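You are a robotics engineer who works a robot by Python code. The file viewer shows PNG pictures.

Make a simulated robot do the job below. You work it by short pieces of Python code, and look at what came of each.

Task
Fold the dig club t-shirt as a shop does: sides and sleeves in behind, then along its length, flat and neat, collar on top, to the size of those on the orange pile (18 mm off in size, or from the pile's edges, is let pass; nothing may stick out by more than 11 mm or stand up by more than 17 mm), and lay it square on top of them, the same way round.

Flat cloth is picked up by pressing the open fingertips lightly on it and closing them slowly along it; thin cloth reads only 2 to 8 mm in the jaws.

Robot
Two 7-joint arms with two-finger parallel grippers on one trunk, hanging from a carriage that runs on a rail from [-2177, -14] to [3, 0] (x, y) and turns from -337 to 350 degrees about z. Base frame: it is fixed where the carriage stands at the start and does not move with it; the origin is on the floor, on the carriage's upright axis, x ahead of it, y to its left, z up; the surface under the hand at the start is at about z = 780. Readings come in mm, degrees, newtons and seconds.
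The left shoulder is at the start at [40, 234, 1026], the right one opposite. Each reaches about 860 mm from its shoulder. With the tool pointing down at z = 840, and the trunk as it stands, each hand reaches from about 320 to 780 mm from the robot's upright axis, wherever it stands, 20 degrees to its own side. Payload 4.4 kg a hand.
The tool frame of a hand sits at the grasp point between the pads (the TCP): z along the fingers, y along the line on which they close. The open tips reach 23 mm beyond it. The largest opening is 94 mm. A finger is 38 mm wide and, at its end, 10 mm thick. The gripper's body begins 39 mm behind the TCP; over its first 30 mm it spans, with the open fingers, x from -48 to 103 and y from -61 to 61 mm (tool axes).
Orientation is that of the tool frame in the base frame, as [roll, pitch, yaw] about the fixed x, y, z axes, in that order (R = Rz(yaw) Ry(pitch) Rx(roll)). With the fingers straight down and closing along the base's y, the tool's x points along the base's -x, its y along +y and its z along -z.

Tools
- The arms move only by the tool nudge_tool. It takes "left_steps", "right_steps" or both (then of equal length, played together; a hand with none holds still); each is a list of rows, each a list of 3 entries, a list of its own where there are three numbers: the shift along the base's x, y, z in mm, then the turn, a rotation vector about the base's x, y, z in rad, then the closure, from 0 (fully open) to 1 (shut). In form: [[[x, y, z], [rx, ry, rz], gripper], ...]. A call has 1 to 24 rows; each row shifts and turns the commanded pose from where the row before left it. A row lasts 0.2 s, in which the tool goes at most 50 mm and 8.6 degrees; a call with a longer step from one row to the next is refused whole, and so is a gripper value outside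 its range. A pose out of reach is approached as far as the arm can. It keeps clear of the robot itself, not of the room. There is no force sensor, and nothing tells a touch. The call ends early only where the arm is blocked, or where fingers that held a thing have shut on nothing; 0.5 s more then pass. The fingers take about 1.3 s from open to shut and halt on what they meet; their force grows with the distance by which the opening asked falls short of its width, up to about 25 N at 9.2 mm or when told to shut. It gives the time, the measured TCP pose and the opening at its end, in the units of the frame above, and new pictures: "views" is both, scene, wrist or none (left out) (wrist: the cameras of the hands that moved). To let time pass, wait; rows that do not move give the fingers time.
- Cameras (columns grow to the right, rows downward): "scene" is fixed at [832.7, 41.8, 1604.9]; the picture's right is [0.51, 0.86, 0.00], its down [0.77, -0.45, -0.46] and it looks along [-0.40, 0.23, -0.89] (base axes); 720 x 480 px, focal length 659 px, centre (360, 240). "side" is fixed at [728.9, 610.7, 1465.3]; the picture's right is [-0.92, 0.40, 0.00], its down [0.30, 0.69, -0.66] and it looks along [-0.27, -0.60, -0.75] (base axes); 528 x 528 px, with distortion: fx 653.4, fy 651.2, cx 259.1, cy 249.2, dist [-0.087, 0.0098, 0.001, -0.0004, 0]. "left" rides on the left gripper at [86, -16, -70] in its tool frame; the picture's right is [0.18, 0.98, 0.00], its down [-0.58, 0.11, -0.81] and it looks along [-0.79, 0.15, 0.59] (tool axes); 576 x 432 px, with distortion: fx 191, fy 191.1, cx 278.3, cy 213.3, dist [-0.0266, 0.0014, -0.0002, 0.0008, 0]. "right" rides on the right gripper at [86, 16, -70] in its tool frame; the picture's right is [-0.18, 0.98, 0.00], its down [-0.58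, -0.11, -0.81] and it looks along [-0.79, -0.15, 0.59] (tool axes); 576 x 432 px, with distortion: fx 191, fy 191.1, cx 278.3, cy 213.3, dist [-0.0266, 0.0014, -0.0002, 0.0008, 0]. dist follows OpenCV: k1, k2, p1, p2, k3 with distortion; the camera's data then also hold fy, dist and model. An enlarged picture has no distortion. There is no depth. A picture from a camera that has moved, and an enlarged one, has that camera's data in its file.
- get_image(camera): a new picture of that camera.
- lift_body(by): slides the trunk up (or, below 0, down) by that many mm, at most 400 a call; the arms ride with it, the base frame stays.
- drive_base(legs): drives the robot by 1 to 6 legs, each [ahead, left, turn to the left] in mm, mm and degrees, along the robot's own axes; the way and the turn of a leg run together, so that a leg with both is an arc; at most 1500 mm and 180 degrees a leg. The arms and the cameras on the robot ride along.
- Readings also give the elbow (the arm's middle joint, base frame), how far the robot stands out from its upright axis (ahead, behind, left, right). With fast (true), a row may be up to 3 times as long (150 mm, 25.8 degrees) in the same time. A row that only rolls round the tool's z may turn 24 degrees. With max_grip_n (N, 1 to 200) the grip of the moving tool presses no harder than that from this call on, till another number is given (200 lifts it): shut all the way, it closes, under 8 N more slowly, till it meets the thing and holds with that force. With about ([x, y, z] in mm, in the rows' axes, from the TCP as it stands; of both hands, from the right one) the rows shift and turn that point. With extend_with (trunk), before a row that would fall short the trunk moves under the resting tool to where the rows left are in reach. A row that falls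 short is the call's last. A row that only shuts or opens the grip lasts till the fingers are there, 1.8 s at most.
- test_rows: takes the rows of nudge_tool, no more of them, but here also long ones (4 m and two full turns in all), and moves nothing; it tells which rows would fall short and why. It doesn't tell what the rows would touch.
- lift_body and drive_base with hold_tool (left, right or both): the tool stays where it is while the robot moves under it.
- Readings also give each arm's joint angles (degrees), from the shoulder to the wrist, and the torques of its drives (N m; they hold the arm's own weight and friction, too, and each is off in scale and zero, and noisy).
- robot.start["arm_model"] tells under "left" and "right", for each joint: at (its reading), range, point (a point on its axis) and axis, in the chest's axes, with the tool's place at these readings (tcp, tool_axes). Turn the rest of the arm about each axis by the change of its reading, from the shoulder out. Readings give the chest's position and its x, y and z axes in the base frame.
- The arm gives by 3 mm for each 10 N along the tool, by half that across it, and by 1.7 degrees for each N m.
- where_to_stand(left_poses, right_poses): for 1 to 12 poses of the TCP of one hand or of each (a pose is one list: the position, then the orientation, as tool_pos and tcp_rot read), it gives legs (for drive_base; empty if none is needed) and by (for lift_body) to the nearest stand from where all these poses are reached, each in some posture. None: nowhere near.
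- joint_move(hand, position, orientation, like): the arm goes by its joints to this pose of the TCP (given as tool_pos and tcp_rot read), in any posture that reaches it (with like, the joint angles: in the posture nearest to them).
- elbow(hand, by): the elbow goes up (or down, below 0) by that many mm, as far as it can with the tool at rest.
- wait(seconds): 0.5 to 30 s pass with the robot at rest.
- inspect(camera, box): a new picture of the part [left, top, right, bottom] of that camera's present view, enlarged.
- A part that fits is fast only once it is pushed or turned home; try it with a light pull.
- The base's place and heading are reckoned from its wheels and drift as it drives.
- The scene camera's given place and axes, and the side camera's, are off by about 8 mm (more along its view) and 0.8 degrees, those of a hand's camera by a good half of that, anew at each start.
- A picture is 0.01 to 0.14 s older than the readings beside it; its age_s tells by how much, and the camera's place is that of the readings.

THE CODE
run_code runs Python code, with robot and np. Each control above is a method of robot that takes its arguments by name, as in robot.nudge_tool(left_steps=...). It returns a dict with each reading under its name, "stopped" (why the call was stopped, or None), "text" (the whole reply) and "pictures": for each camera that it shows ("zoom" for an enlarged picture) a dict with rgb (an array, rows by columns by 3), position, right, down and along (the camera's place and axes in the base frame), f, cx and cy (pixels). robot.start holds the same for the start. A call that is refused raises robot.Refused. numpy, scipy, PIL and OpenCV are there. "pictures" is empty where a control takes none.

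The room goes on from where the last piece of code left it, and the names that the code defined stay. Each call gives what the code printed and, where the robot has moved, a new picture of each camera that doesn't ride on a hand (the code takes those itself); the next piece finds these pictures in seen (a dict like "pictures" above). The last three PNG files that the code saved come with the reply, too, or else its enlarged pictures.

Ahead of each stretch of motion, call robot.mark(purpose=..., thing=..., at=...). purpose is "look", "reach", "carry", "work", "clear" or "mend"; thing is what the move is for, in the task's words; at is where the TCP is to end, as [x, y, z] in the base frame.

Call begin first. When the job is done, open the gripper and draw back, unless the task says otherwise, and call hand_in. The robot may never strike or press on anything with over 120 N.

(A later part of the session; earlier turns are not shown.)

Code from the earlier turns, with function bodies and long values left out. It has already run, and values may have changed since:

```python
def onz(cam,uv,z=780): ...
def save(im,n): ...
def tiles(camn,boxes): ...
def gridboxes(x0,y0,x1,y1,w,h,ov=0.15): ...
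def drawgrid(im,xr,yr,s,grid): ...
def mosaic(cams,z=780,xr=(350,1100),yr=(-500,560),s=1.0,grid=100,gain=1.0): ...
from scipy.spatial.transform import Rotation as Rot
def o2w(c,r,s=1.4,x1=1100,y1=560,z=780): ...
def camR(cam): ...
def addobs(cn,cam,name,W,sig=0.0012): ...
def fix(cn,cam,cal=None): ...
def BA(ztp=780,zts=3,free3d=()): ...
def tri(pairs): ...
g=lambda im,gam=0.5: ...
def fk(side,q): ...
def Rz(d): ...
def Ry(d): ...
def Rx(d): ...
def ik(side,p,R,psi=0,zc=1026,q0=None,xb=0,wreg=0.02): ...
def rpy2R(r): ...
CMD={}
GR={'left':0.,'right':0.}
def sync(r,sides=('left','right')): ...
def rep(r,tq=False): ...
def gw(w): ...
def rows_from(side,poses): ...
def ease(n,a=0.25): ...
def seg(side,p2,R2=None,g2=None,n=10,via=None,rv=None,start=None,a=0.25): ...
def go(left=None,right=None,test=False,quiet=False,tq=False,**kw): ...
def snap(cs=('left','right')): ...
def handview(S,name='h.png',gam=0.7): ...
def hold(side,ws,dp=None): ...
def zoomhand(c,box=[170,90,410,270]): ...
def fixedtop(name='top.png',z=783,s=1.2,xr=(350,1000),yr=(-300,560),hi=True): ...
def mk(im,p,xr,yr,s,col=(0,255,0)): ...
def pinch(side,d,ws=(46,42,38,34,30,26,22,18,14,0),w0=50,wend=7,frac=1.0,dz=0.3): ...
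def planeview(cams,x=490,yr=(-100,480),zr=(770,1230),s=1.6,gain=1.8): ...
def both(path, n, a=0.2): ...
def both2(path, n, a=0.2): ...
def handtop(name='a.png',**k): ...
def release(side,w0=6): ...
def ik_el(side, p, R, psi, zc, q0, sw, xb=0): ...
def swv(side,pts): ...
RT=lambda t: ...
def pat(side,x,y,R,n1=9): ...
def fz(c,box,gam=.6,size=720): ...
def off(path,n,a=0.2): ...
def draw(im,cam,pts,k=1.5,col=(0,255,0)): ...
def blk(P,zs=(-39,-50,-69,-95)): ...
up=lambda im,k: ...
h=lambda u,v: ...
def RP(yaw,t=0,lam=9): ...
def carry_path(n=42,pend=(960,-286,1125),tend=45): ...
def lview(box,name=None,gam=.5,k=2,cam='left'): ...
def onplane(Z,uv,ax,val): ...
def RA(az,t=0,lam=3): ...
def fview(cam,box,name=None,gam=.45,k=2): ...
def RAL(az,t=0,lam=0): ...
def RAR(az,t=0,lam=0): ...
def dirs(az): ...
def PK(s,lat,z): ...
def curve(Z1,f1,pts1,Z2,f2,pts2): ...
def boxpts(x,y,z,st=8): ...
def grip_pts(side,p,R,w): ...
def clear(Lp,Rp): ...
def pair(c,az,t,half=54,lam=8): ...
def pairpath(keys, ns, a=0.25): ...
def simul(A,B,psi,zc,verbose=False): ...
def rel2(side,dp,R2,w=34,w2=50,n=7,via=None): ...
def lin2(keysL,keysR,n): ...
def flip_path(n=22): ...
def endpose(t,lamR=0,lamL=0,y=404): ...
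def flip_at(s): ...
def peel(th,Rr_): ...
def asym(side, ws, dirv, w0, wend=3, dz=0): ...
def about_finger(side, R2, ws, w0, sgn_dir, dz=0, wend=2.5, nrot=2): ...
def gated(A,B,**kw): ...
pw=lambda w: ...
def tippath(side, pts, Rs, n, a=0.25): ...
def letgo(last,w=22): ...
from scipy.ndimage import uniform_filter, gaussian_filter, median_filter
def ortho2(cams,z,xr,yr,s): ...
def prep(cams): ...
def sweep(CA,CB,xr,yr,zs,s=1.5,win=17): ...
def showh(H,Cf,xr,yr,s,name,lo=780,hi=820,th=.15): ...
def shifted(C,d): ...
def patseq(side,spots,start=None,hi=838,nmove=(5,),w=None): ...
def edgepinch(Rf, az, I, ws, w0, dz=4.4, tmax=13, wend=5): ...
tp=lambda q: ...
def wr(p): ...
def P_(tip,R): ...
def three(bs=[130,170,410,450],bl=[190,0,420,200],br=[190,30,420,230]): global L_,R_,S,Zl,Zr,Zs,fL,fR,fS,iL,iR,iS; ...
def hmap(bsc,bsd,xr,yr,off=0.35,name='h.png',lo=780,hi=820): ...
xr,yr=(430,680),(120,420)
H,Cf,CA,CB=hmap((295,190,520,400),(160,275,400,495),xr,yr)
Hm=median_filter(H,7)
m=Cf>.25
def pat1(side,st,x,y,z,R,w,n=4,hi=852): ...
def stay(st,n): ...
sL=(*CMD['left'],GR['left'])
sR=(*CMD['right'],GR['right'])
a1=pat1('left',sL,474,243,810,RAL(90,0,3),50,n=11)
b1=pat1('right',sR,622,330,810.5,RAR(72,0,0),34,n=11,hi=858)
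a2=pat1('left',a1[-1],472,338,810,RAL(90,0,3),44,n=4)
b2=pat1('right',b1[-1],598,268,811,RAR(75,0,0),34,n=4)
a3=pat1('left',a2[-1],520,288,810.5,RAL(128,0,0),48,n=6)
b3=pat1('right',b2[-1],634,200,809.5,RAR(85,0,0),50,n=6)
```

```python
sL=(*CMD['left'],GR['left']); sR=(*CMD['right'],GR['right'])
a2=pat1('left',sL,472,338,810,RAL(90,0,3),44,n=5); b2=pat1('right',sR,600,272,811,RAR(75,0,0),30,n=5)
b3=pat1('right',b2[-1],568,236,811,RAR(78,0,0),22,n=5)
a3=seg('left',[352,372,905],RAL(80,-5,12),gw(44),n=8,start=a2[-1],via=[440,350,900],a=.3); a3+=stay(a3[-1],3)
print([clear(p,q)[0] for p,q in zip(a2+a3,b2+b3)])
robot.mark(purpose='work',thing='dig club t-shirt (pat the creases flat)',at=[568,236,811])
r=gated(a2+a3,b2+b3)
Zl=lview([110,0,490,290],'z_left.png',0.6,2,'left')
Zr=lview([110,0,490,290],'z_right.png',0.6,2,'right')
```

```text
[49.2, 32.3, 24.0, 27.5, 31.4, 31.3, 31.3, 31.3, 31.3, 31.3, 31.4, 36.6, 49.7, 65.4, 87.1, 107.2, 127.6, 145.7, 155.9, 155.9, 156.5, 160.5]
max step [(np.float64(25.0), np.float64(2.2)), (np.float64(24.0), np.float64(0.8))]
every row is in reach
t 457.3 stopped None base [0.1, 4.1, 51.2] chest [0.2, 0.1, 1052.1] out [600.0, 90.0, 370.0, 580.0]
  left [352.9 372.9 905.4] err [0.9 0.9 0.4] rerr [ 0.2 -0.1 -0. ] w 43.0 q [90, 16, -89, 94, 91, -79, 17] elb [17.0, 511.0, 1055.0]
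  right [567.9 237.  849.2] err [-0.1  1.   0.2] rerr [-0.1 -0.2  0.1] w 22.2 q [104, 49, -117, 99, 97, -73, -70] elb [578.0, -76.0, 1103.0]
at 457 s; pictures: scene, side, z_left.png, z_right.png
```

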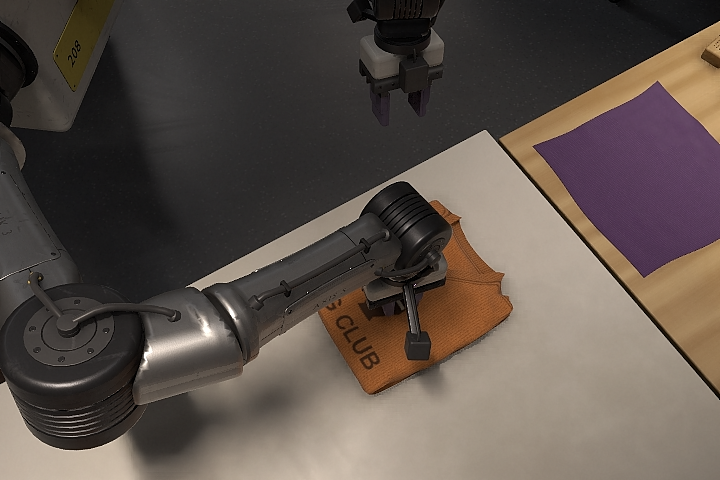

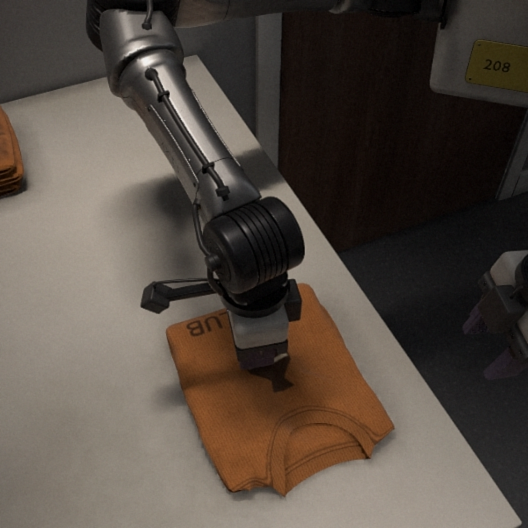

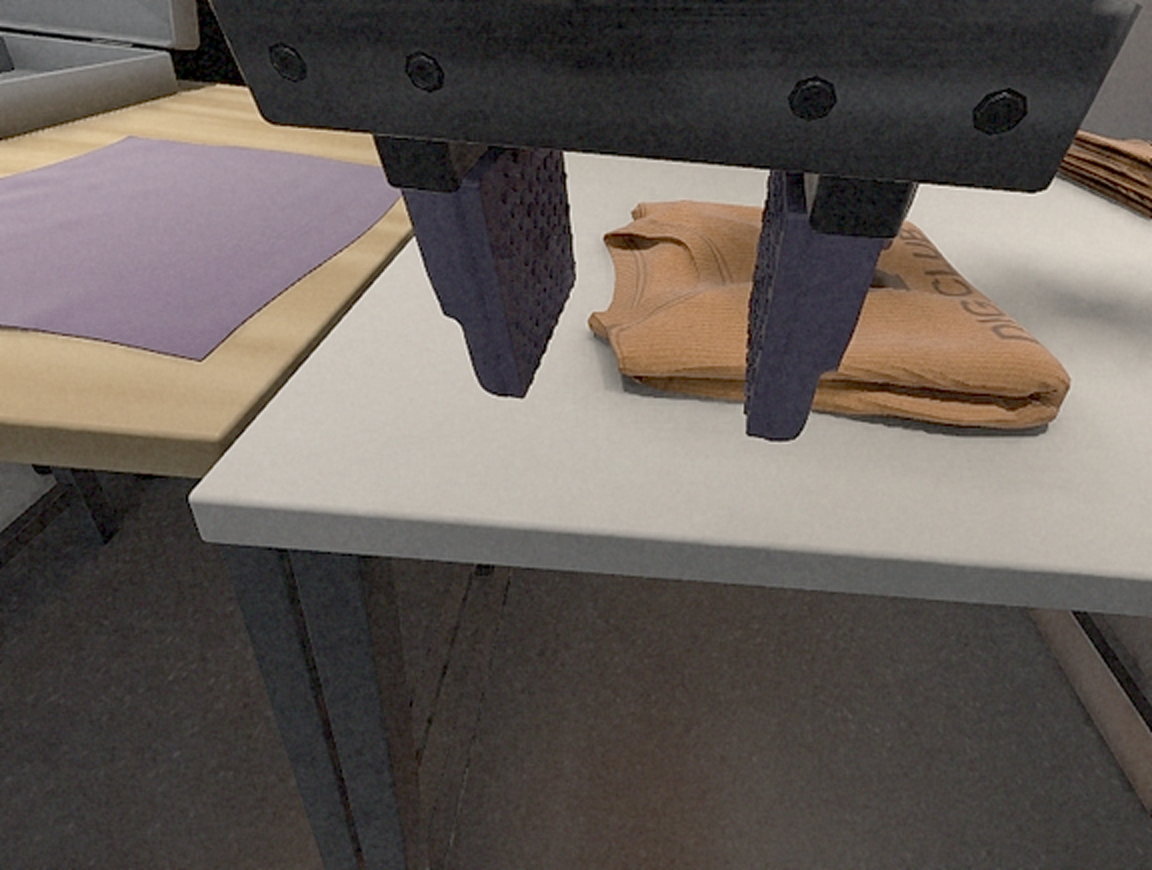

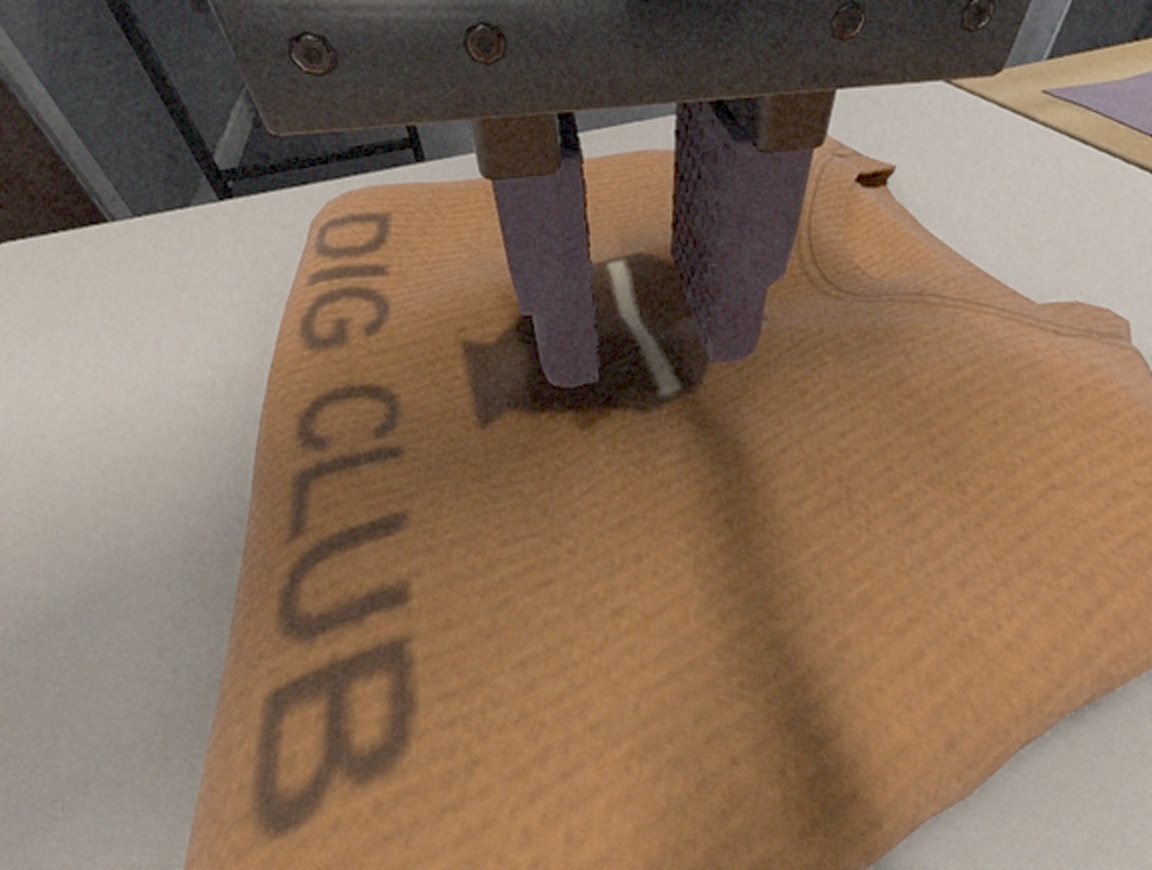

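```python
sR=(*CMD['right'],GR['right'])
b4=pat1('right',sR,520,285,810.5,RAR(72,0,0),28,n=4)
b5=pat1('right',b4[-1],499,167,809.5,RAR(10,0,0),46,n=11,hi=854)
robot.mark(purpose='work',thing='dig club t-shirt (pat the creases flat)',at=[499,167,809.5])
aL=(*CMD['left'],GR['left'])
print(min(clear(aL,q)[0] for q in b4+b5))
simul([aL]*2,[b4[-3],b5[-3]],51.2,1053,True)
r=gated(None,b4)
r=gated(None,b5)
Zl=lview([110,0,490,290],'z_left.png',0.6,2,'left')
Zr=lview([110,0,490,290],'z_right.png',0.6,2,'right')
```

```text
88.4
0 [352. 372. 905.] [ 90  16 -89  94  91 -78  17] 0.0 [  17.  511. 1055.] | [520. 285. 810.] [  99   40 -117   96   95  -69  -57] 0.0 [ 569.  -17. 1088.]
1 [352. 372. 905.] [ 90  16 -89  94  91 -78  17] 0.0 [  17.  511. 1055.] | [499. 167. 810.] [ 102   57 -119  118   86  -70   12] 0.0 [ 582. -129. 1084.]
max step [(np.float64(24.5), np.float64(1.9))]
every row is in reach
t 459.8 stopped None base [0.2, 4.1, 51.2] chest [0.2, -0.0, 1053.0] out [600.0, 90.0, 370.0, 540.0]
  left [352.5 372.4 905.4] err [0.5 0.4 0.4] rerr [ 0.2 -0.1 -0. ] w 43.0 q [90, 16, -89, 94, 91, -78, 17] elb [17.0, 511.0, 1055.0]
  right [520.  285.1 848.8] err [ 0.   0.1 -0.2] rerr [-0.3 -0.1  0.1] w 27.2 q [103, 41, -115, 98, 98, -72, -57] elb [568.0, -23.0, 1107.0]
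max step [(np.float64(27.5), np.float64(7.2))]
every row is in reach
t 463.7 stopped None base [0.2, 4.1, 51.2] chest [0.1, 0.0, 1052.2] out [560.0, 90.0, 370.0, 610.0]
  left [352.4 372.4 905.5] err [0.4 0.4 0.5] rerr [ 0.2 -0.1 -0. ] w 43.0 q [90, 16, -89, 94, 91, -79, 17] elb [17.0, 511.0, 1055.0]
  right [498.9 167.1 851. ] err [-0.1  0.1  0. ] rerr [0.1 0.1 0.2] w 44.2 q [110, 57, -122, 120, 92, -72, 10] elb [578.0, -134.0, 1113.0]
at 464 s; pictures: scene, side, z_left.png, z_right.png
```

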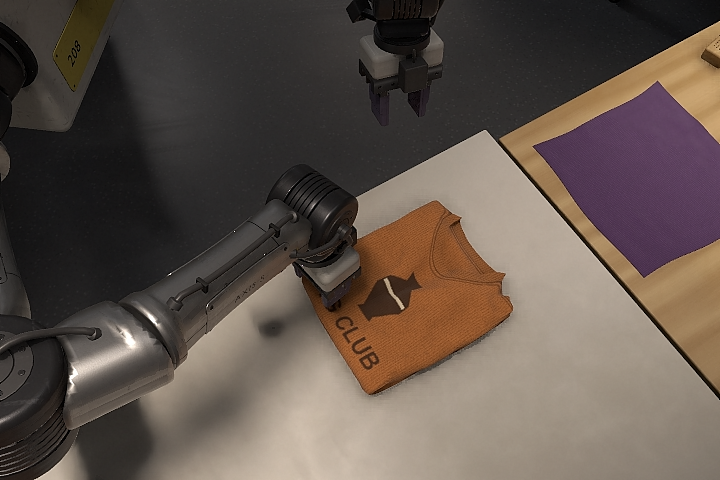

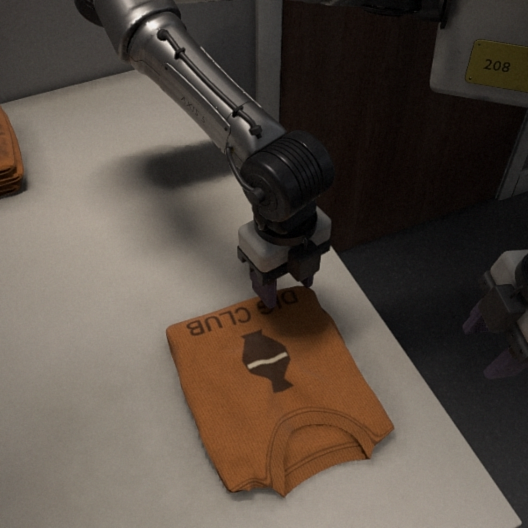

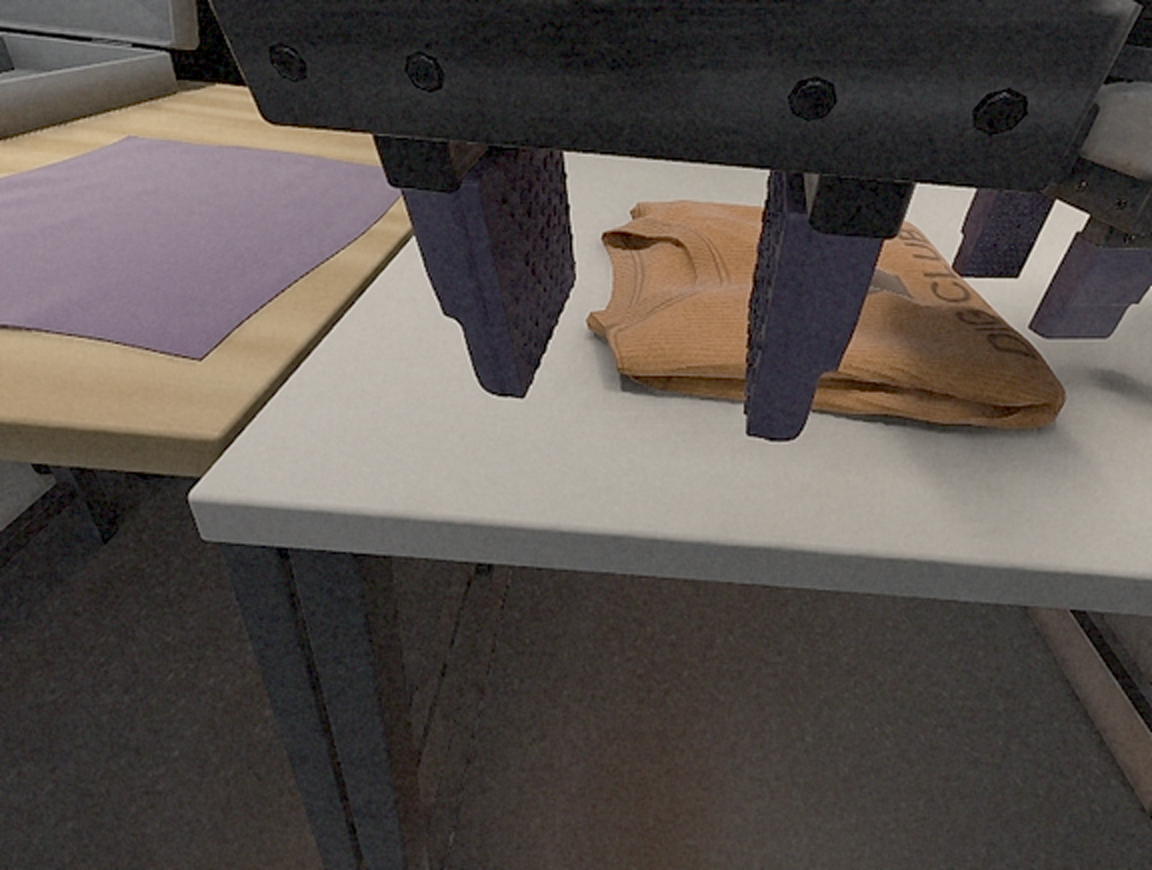

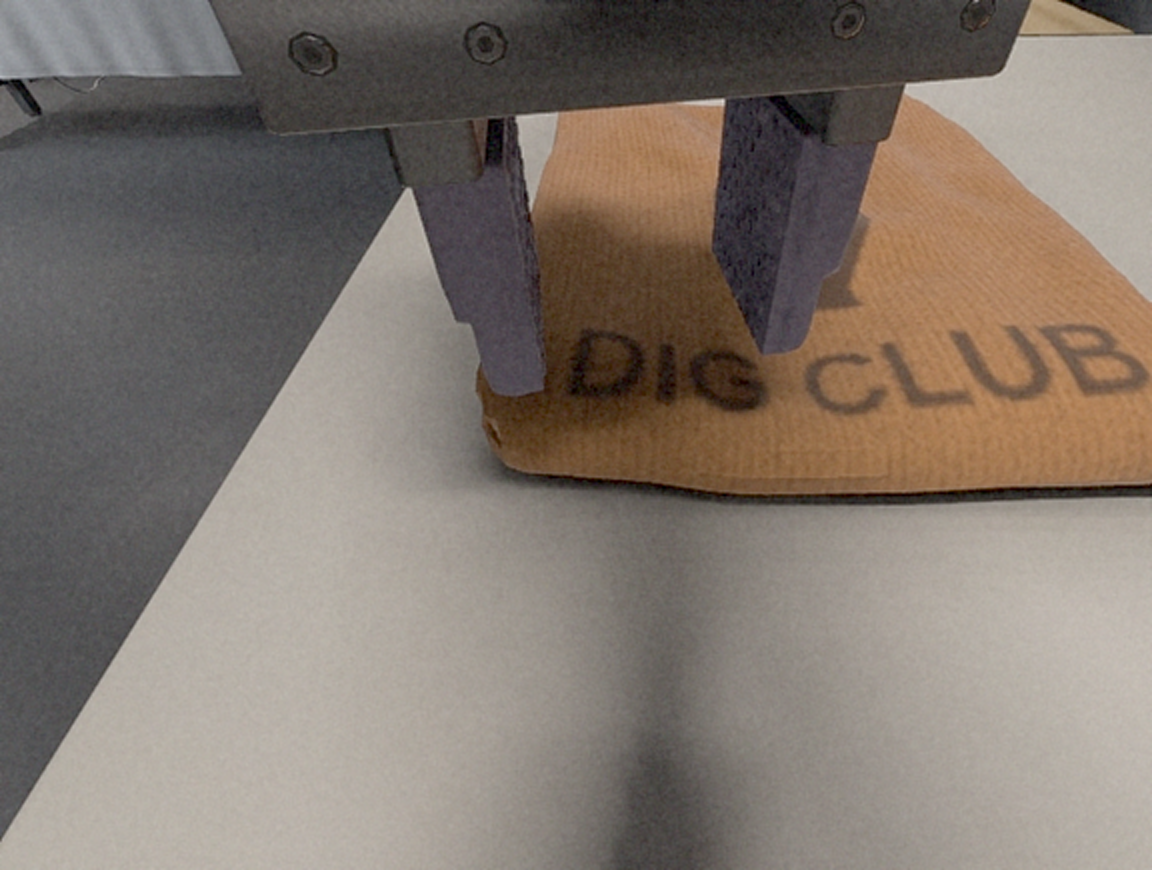

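```python
H,Cf,CA,CB=hmap((295,190,520,400),(160,275,400,500),xr,yr)
Hm=median_filter(H,7); m=Cf>.25
print(np.percentile(Hm[m&(Hm>785)],[5,25,50,75,95,99]))
```

```text
[791. 800. 805. 807. 812. 827.]
at 464 s; pictures: h.png
```

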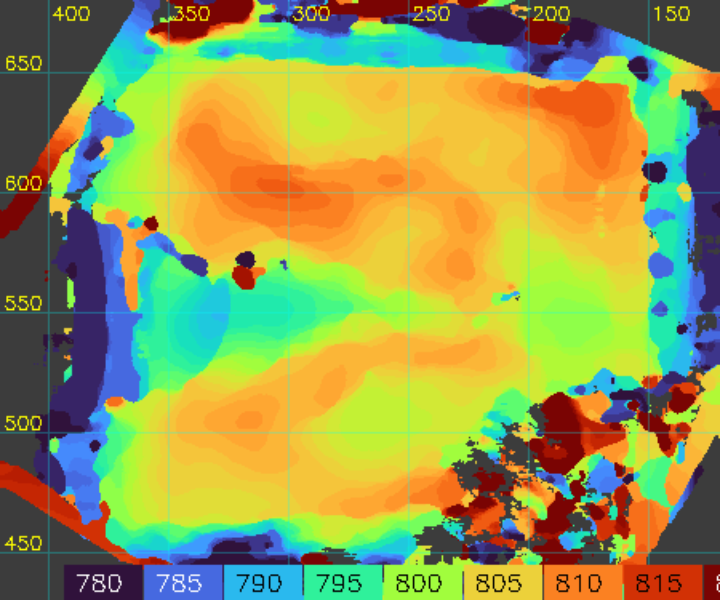

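```python
import linecache
keys=[k for k in linecache.cache if k.startswith('code')]
keys.sort(key=lambda k:int(k[4:]))
print(len(keys))
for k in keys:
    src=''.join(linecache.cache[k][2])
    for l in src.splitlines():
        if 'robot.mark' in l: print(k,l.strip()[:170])
```

```text
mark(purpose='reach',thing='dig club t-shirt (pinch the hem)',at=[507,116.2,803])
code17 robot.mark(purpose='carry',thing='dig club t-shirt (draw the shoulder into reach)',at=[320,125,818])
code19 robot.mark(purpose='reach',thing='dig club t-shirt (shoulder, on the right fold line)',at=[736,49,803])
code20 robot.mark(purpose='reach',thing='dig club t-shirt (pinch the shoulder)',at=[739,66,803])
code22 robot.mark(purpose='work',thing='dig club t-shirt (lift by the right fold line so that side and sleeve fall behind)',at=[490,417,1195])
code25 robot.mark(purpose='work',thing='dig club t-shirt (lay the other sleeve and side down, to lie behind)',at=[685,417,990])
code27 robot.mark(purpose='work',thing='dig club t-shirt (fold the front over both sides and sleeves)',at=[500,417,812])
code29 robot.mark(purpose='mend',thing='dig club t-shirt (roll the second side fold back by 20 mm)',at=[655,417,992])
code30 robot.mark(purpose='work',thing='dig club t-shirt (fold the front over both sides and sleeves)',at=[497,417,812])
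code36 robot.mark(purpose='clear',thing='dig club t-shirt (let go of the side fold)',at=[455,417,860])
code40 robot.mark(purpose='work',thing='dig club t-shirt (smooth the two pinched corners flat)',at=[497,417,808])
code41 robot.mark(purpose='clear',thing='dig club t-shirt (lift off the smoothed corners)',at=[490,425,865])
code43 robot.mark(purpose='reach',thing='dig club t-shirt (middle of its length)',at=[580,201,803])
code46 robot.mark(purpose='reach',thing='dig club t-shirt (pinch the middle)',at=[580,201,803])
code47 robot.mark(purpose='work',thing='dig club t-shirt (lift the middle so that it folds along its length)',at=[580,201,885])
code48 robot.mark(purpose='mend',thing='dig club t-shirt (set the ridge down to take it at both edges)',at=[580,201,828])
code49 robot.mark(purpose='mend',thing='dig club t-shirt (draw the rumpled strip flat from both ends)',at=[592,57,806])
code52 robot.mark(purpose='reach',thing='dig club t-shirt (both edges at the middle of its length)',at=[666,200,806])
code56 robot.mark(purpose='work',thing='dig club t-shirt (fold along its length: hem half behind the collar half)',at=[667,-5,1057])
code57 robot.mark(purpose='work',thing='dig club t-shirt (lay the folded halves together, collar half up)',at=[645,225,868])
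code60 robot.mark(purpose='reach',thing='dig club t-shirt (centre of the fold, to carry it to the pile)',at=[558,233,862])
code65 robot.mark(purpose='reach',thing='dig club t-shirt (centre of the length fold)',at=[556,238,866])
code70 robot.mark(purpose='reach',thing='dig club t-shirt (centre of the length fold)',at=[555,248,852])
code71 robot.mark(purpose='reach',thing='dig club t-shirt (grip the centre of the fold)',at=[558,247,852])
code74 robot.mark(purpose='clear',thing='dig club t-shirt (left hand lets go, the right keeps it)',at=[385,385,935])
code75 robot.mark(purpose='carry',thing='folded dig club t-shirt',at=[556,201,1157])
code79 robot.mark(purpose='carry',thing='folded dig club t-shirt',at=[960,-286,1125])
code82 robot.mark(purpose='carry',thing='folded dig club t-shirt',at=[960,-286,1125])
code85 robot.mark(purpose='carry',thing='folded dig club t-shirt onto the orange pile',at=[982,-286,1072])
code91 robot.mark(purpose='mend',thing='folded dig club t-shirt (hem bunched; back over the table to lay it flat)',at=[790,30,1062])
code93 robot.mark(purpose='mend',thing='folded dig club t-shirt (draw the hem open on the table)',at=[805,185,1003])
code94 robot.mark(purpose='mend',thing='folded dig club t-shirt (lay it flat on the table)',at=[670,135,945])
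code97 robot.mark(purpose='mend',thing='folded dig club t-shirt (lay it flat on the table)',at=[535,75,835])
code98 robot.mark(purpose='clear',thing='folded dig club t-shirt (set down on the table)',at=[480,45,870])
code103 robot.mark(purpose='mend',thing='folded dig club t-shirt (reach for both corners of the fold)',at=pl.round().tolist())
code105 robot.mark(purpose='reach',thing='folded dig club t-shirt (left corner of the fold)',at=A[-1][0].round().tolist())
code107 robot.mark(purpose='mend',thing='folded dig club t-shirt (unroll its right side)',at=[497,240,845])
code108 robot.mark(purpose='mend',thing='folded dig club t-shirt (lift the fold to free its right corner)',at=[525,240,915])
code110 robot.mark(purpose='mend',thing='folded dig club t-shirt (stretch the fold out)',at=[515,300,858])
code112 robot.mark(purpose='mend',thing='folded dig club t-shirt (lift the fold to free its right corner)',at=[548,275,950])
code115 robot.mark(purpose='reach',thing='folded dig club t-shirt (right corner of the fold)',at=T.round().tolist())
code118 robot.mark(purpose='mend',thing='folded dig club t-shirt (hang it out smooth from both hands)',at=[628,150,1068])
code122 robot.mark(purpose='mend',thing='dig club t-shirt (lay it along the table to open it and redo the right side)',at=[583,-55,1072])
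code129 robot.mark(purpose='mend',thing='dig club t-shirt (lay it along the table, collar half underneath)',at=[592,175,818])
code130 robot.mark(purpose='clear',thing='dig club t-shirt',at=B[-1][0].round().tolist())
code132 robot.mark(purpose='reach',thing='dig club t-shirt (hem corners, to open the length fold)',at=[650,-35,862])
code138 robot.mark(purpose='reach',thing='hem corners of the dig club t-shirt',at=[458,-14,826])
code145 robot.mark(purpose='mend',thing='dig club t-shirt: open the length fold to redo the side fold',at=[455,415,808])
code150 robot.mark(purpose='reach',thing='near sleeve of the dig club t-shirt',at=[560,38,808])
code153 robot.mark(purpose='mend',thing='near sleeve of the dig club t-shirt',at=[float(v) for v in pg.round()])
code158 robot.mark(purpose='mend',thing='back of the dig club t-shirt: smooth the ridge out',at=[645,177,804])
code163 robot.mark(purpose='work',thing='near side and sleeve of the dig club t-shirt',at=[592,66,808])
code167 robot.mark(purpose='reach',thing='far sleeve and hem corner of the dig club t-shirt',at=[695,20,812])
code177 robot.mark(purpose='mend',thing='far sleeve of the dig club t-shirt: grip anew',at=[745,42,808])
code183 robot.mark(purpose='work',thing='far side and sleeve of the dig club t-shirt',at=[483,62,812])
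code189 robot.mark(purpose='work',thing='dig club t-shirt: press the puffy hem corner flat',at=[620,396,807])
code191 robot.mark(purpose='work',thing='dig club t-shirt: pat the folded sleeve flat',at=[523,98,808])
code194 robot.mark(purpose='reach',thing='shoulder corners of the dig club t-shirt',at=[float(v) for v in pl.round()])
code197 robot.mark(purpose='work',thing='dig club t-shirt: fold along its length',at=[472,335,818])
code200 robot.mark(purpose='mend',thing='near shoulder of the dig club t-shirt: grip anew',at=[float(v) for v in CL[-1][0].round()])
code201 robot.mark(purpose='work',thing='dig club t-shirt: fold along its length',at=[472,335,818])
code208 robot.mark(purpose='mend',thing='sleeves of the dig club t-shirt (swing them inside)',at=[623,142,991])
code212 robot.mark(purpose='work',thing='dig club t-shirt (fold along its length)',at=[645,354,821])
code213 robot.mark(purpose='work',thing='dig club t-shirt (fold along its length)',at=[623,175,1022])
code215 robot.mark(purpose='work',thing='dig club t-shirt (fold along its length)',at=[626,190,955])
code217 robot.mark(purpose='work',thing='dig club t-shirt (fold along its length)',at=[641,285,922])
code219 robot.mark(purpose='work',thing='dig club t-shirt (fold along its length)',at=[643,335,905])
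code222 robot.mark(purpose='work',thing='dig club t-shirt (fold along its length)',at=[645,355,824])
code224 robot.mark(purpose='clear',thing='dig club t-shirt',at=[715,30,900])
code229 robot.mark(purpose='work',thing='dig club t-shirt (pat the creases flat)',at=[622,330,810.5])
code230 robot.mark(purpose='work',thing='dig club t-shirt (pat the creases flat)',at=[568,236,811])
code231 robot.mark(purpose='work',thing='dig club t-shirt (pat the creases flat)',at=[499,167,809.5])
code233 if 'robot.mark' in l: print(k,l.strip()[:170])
at 464 s; pictures: none, as the robot has not moved
```

```python
sR=(*CMD['right'],GR['right'])
b6=pat1('right',sR,609,168,809.5,RAR(3,0,0),44,n=5,hi=850)
b7=pat1('right',b6[-1],604,304,810,RAR(0,0,0),12,n=6,hi=850)
robot.mark(purpose='work',thing='dig club t-shirt (pat the creases flat)',at=[604,304,810])
r=gated(None,b6+b7)
Zr=lview([110,0,490,290],'z_right.png',0.6,2,'right'); R_,fR,iR,_=Zr
Zs=fview('side',[150,260,410,520],'z_side.png',0.6,2); S,fS,iS,_=Zs
Zc=fview('scene',[330,260,540,400],'z_scene.png',0.6,2); C_,fC,iC,_=Zc
```

```text
max step [(np.float64(28.3), np.float64(1.8))]
every row is in reach
t 468.6 stopped None base [0.2, 4.1, 51.2] chest [0.4, 0.0, 1052.4] out [670.0, 90.0, 370.0, 530.0]
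  left [352.7 372.4 905.6] err [0.7 0.4 0.6] rerr [ 0.2 -0.1 -0. ] w 43.0 q [90, 16, -89, 94, 91, -79, 17] elb [17.0, 511.0, 1055.0]
  right [604.2 304.7 847. ] err [0.2 0.7 0. ] rerr [-0.1 -0.   0.3] w 11.8 q [101, 38, -117, 79, 103, -73, -2] elb [564.0, -7.0, 1100.0]
at 469 s; pictures: scene, side, z_right.png, z_side.png, z_scene.png
```

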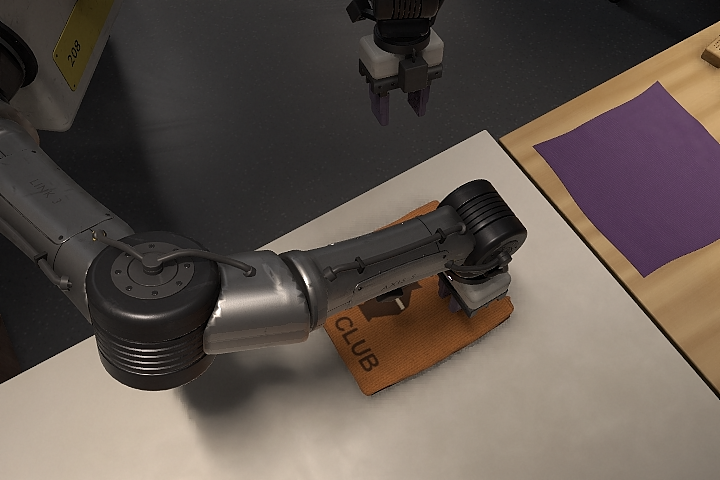

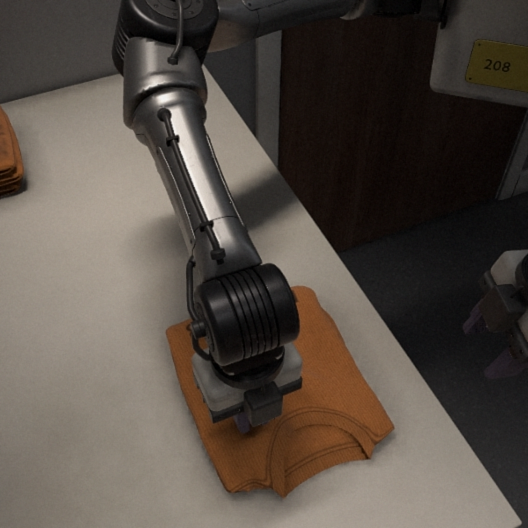

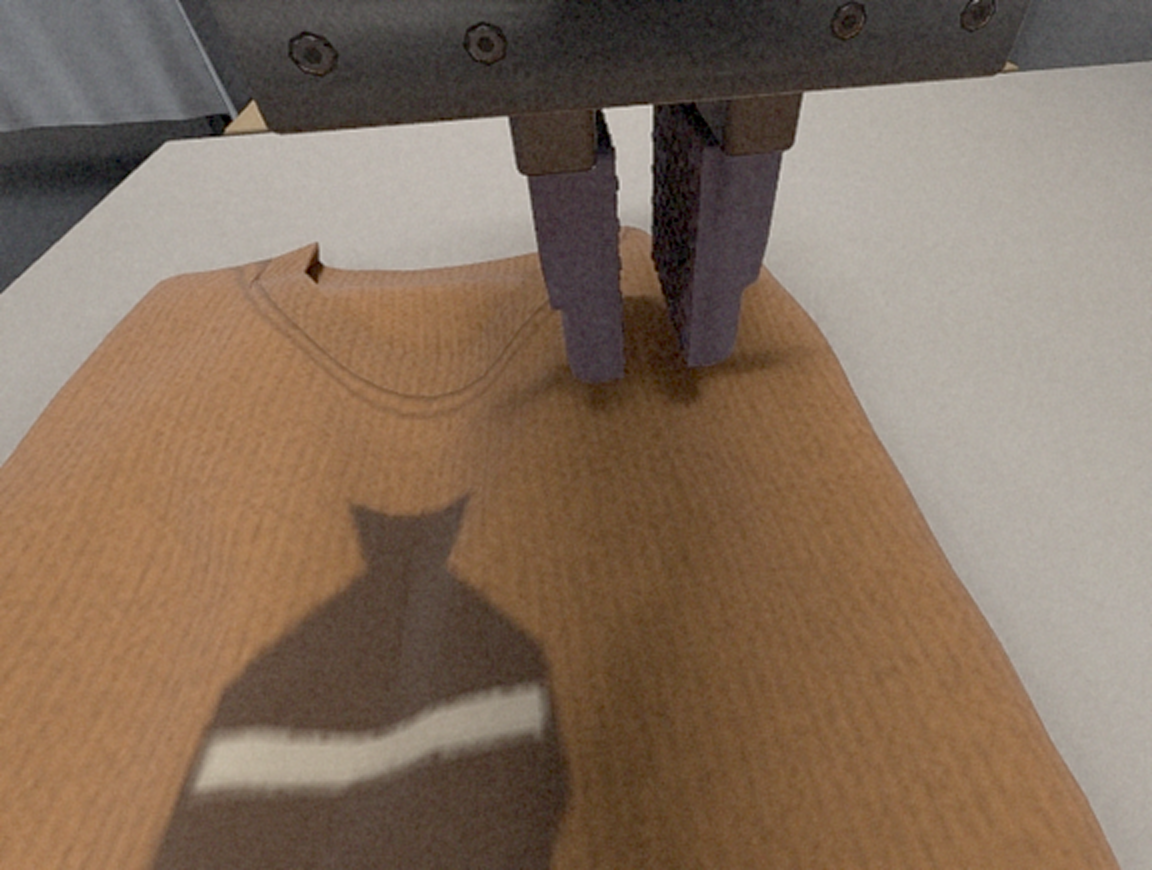

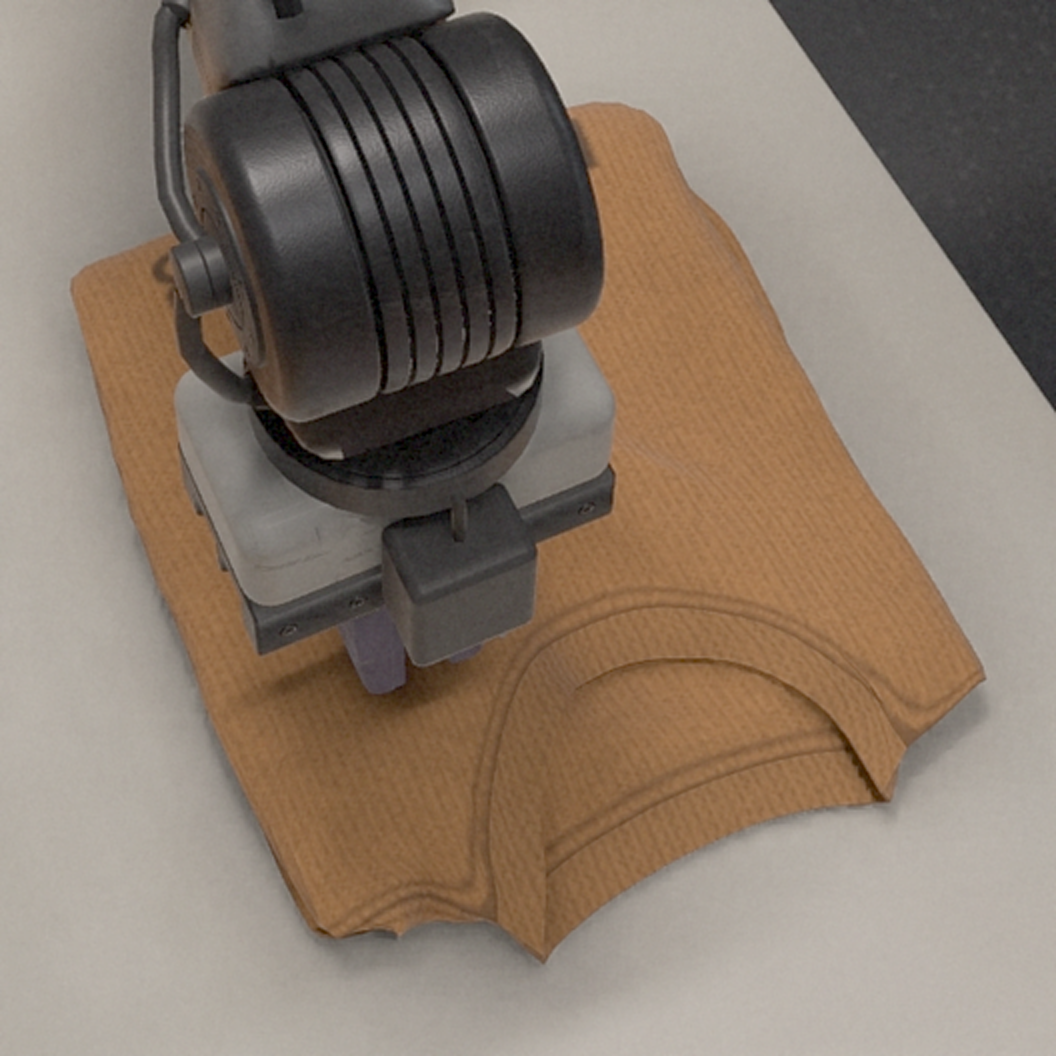

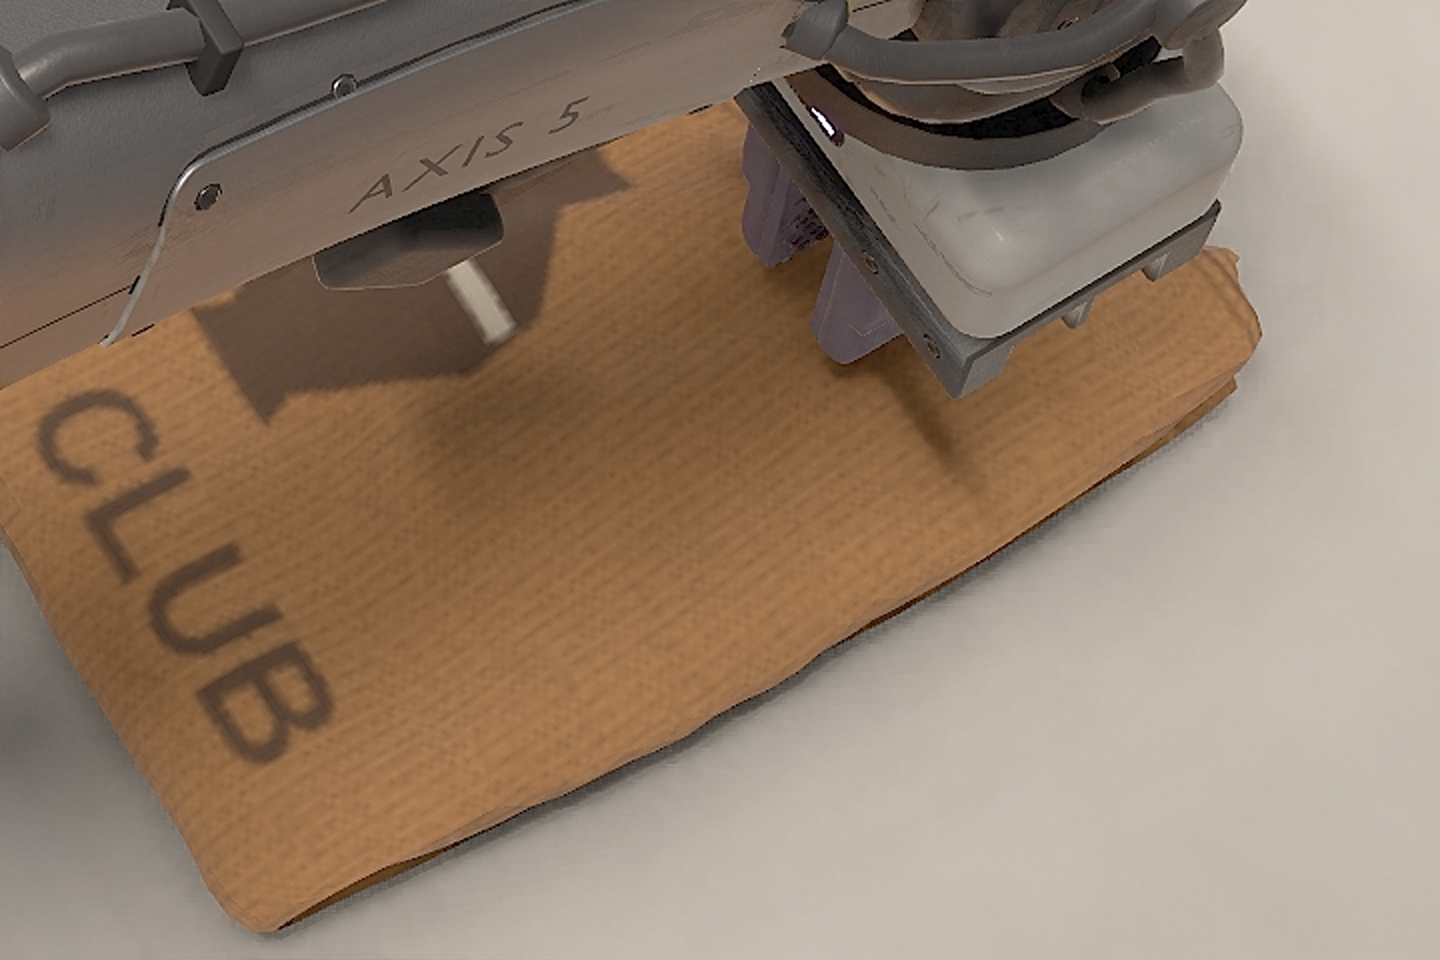

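```python
print('far edge by right cam/scene')
curve(R_,fR,[(1110,860),(1000,640),(900,470),(820,325)],C_,fC,[(440,845),(690,733),(800,668),(870,622),(1000,550),(1140,455),(1230,375)])
print('far edge side z=795',[onz(S,fS(*uv),795)[0].round().tolist() for uv in [(72,290),(100,400),(140,540),(190,665),(240,790),(315,930)]])
print('near edge side z=795',[onz(S,fS(*uv),795)[0].round().tolist() for uv in [(660,125),(690,190),(760,300),(830,420),(900,530),(985,680)]])
print('fold',[onz(S,fS(*uv),795)[0].round().tolist() for uv in [(90,268),(160,238),(590,103),(640,108)]],[onz(C_,fC(*uv),790)[0].round().tolist() for uv in [(0,535),(100,700),(210,885)]])
print('neck',[onz(S,fS(*uv),790)[0].round().tolist() for uv in [(545,962),(720,830),(888,800)]])
```

```text
far edge by right cam/scene
(1110, 860) [601. 773.] [657. 214. 796.] [0.5, 0.5]
(1000, 640) [721. 714.] [659. 239. 796.] [0.2, 0.2]
(900, 470) [870. 622.] [659. 272. 797.] [0.0, 0.0]
(820, 325) [1060.  509.] [659. 315. 799.] [0.5, 0.5]
far edge side z=795 [[649.0, 150.0, 795.0], [654.0, 191.0, 795.0], [659.0, 240.0, 795.0], [659.0, 282.0, 795.0], [659.0, 321.0, 795.0], [654.0, 364.0, 795.0]]
near edge side z=795 [[454.0, 166.0, 795.0], [457.0, 193.0, 795.0], [456.0, 239.0, 795.0], [457.0, 285.0, 795.0], [457.0, 325.0, 795.0], [459.0, 374.0, 795.0]]
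fold [[642.0, 145.0, 795.0], [618.0, 143.0, 795.0], [471.0, 148.0, 795.0], [456.0, 157.0, 795.0]] [[559.0, 143.0, 790.0], [596.0, 143.0, 790.0], [637.0, 143.0, 790.0]]
neck [[602.0, 394.0, 790.0], [545.0, 381.0, 790.0], [499.0, 392.0, 790.0]]
at 469 s; pictures: none, as the robot has not moved
```

```python
p0,CL=edgepinch(RAL,180,[619,260,788.0],[44,38,32,27,22,17,0],52,dz=8.6,tmax=24,wend=13)
print(p0[0].round(1),p0[1][:,2].round(3),Rot.from_matrix(p0[1]@CMD['right'][1].T).magnitude()*57.3)
B=seg('right',p0[0]+[0,0,36],p0[1],p0[2],n=6,via=[622,282,858]); B+=seg('right',p0[0],n=5,start=B[-1])
robot.mark(purpose='reach',thing='folded dig club t-shirt (middle of its side edge)',at=[float(v) for v in p0[0].round()])
r=gated(None,B,tq=True)
Zr=lview([150,20,450,245],'z_right.png',0.6,2,'right'); R_,fR,iR,_=Zr
Zs=fview('side',[150,350,270,470],'z_side.png',0.6,2); S,fS,iS,_=Zs
Zc=fview('scene',[380,290,520,390],'z_scene.png',0.6,2); C_,fC,iC,_=Zc
```

```text
[648.1 260.  806.9] [-0.148  0.    -0.989] 8.527651554727708
max step [(np.float64(13.9), np.float64(1.7))]
every row is in reach
t 471.5 stopped None base [0.1, 4.1, 51.2] chest [0.2, 0.1, 1052.9] out [680.0, 90.0, 370.0, 550.0]
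  left [352.6 372.5 905.7] err [0.6 0.5 0.7] rerr [ 0.2 -0.1 -0. ] w 43.0 q [90, 16, -89, 94, 91, -79, 17] elb [17.0, 511.0, 1055.0]
    tq [23.87, 0.03, 8.78, -0.21, 0.01, 0.15, 0.02]
  right [648.6 260.4 808.3] err [0.5 0.4 1.4] rerr [0.2 0.4 0.2] w 52.5 q [95, 43, -114, 72, 110, -74, -16] elb [575.0, -36.0, 1066.0]
    tq [21.02, 0.26, 6.83, -1.1, -0.29, 0.08, -0.19]
at 472 s; pictures: scene, side, z_right.png, z_side.png, z_scene.png
```

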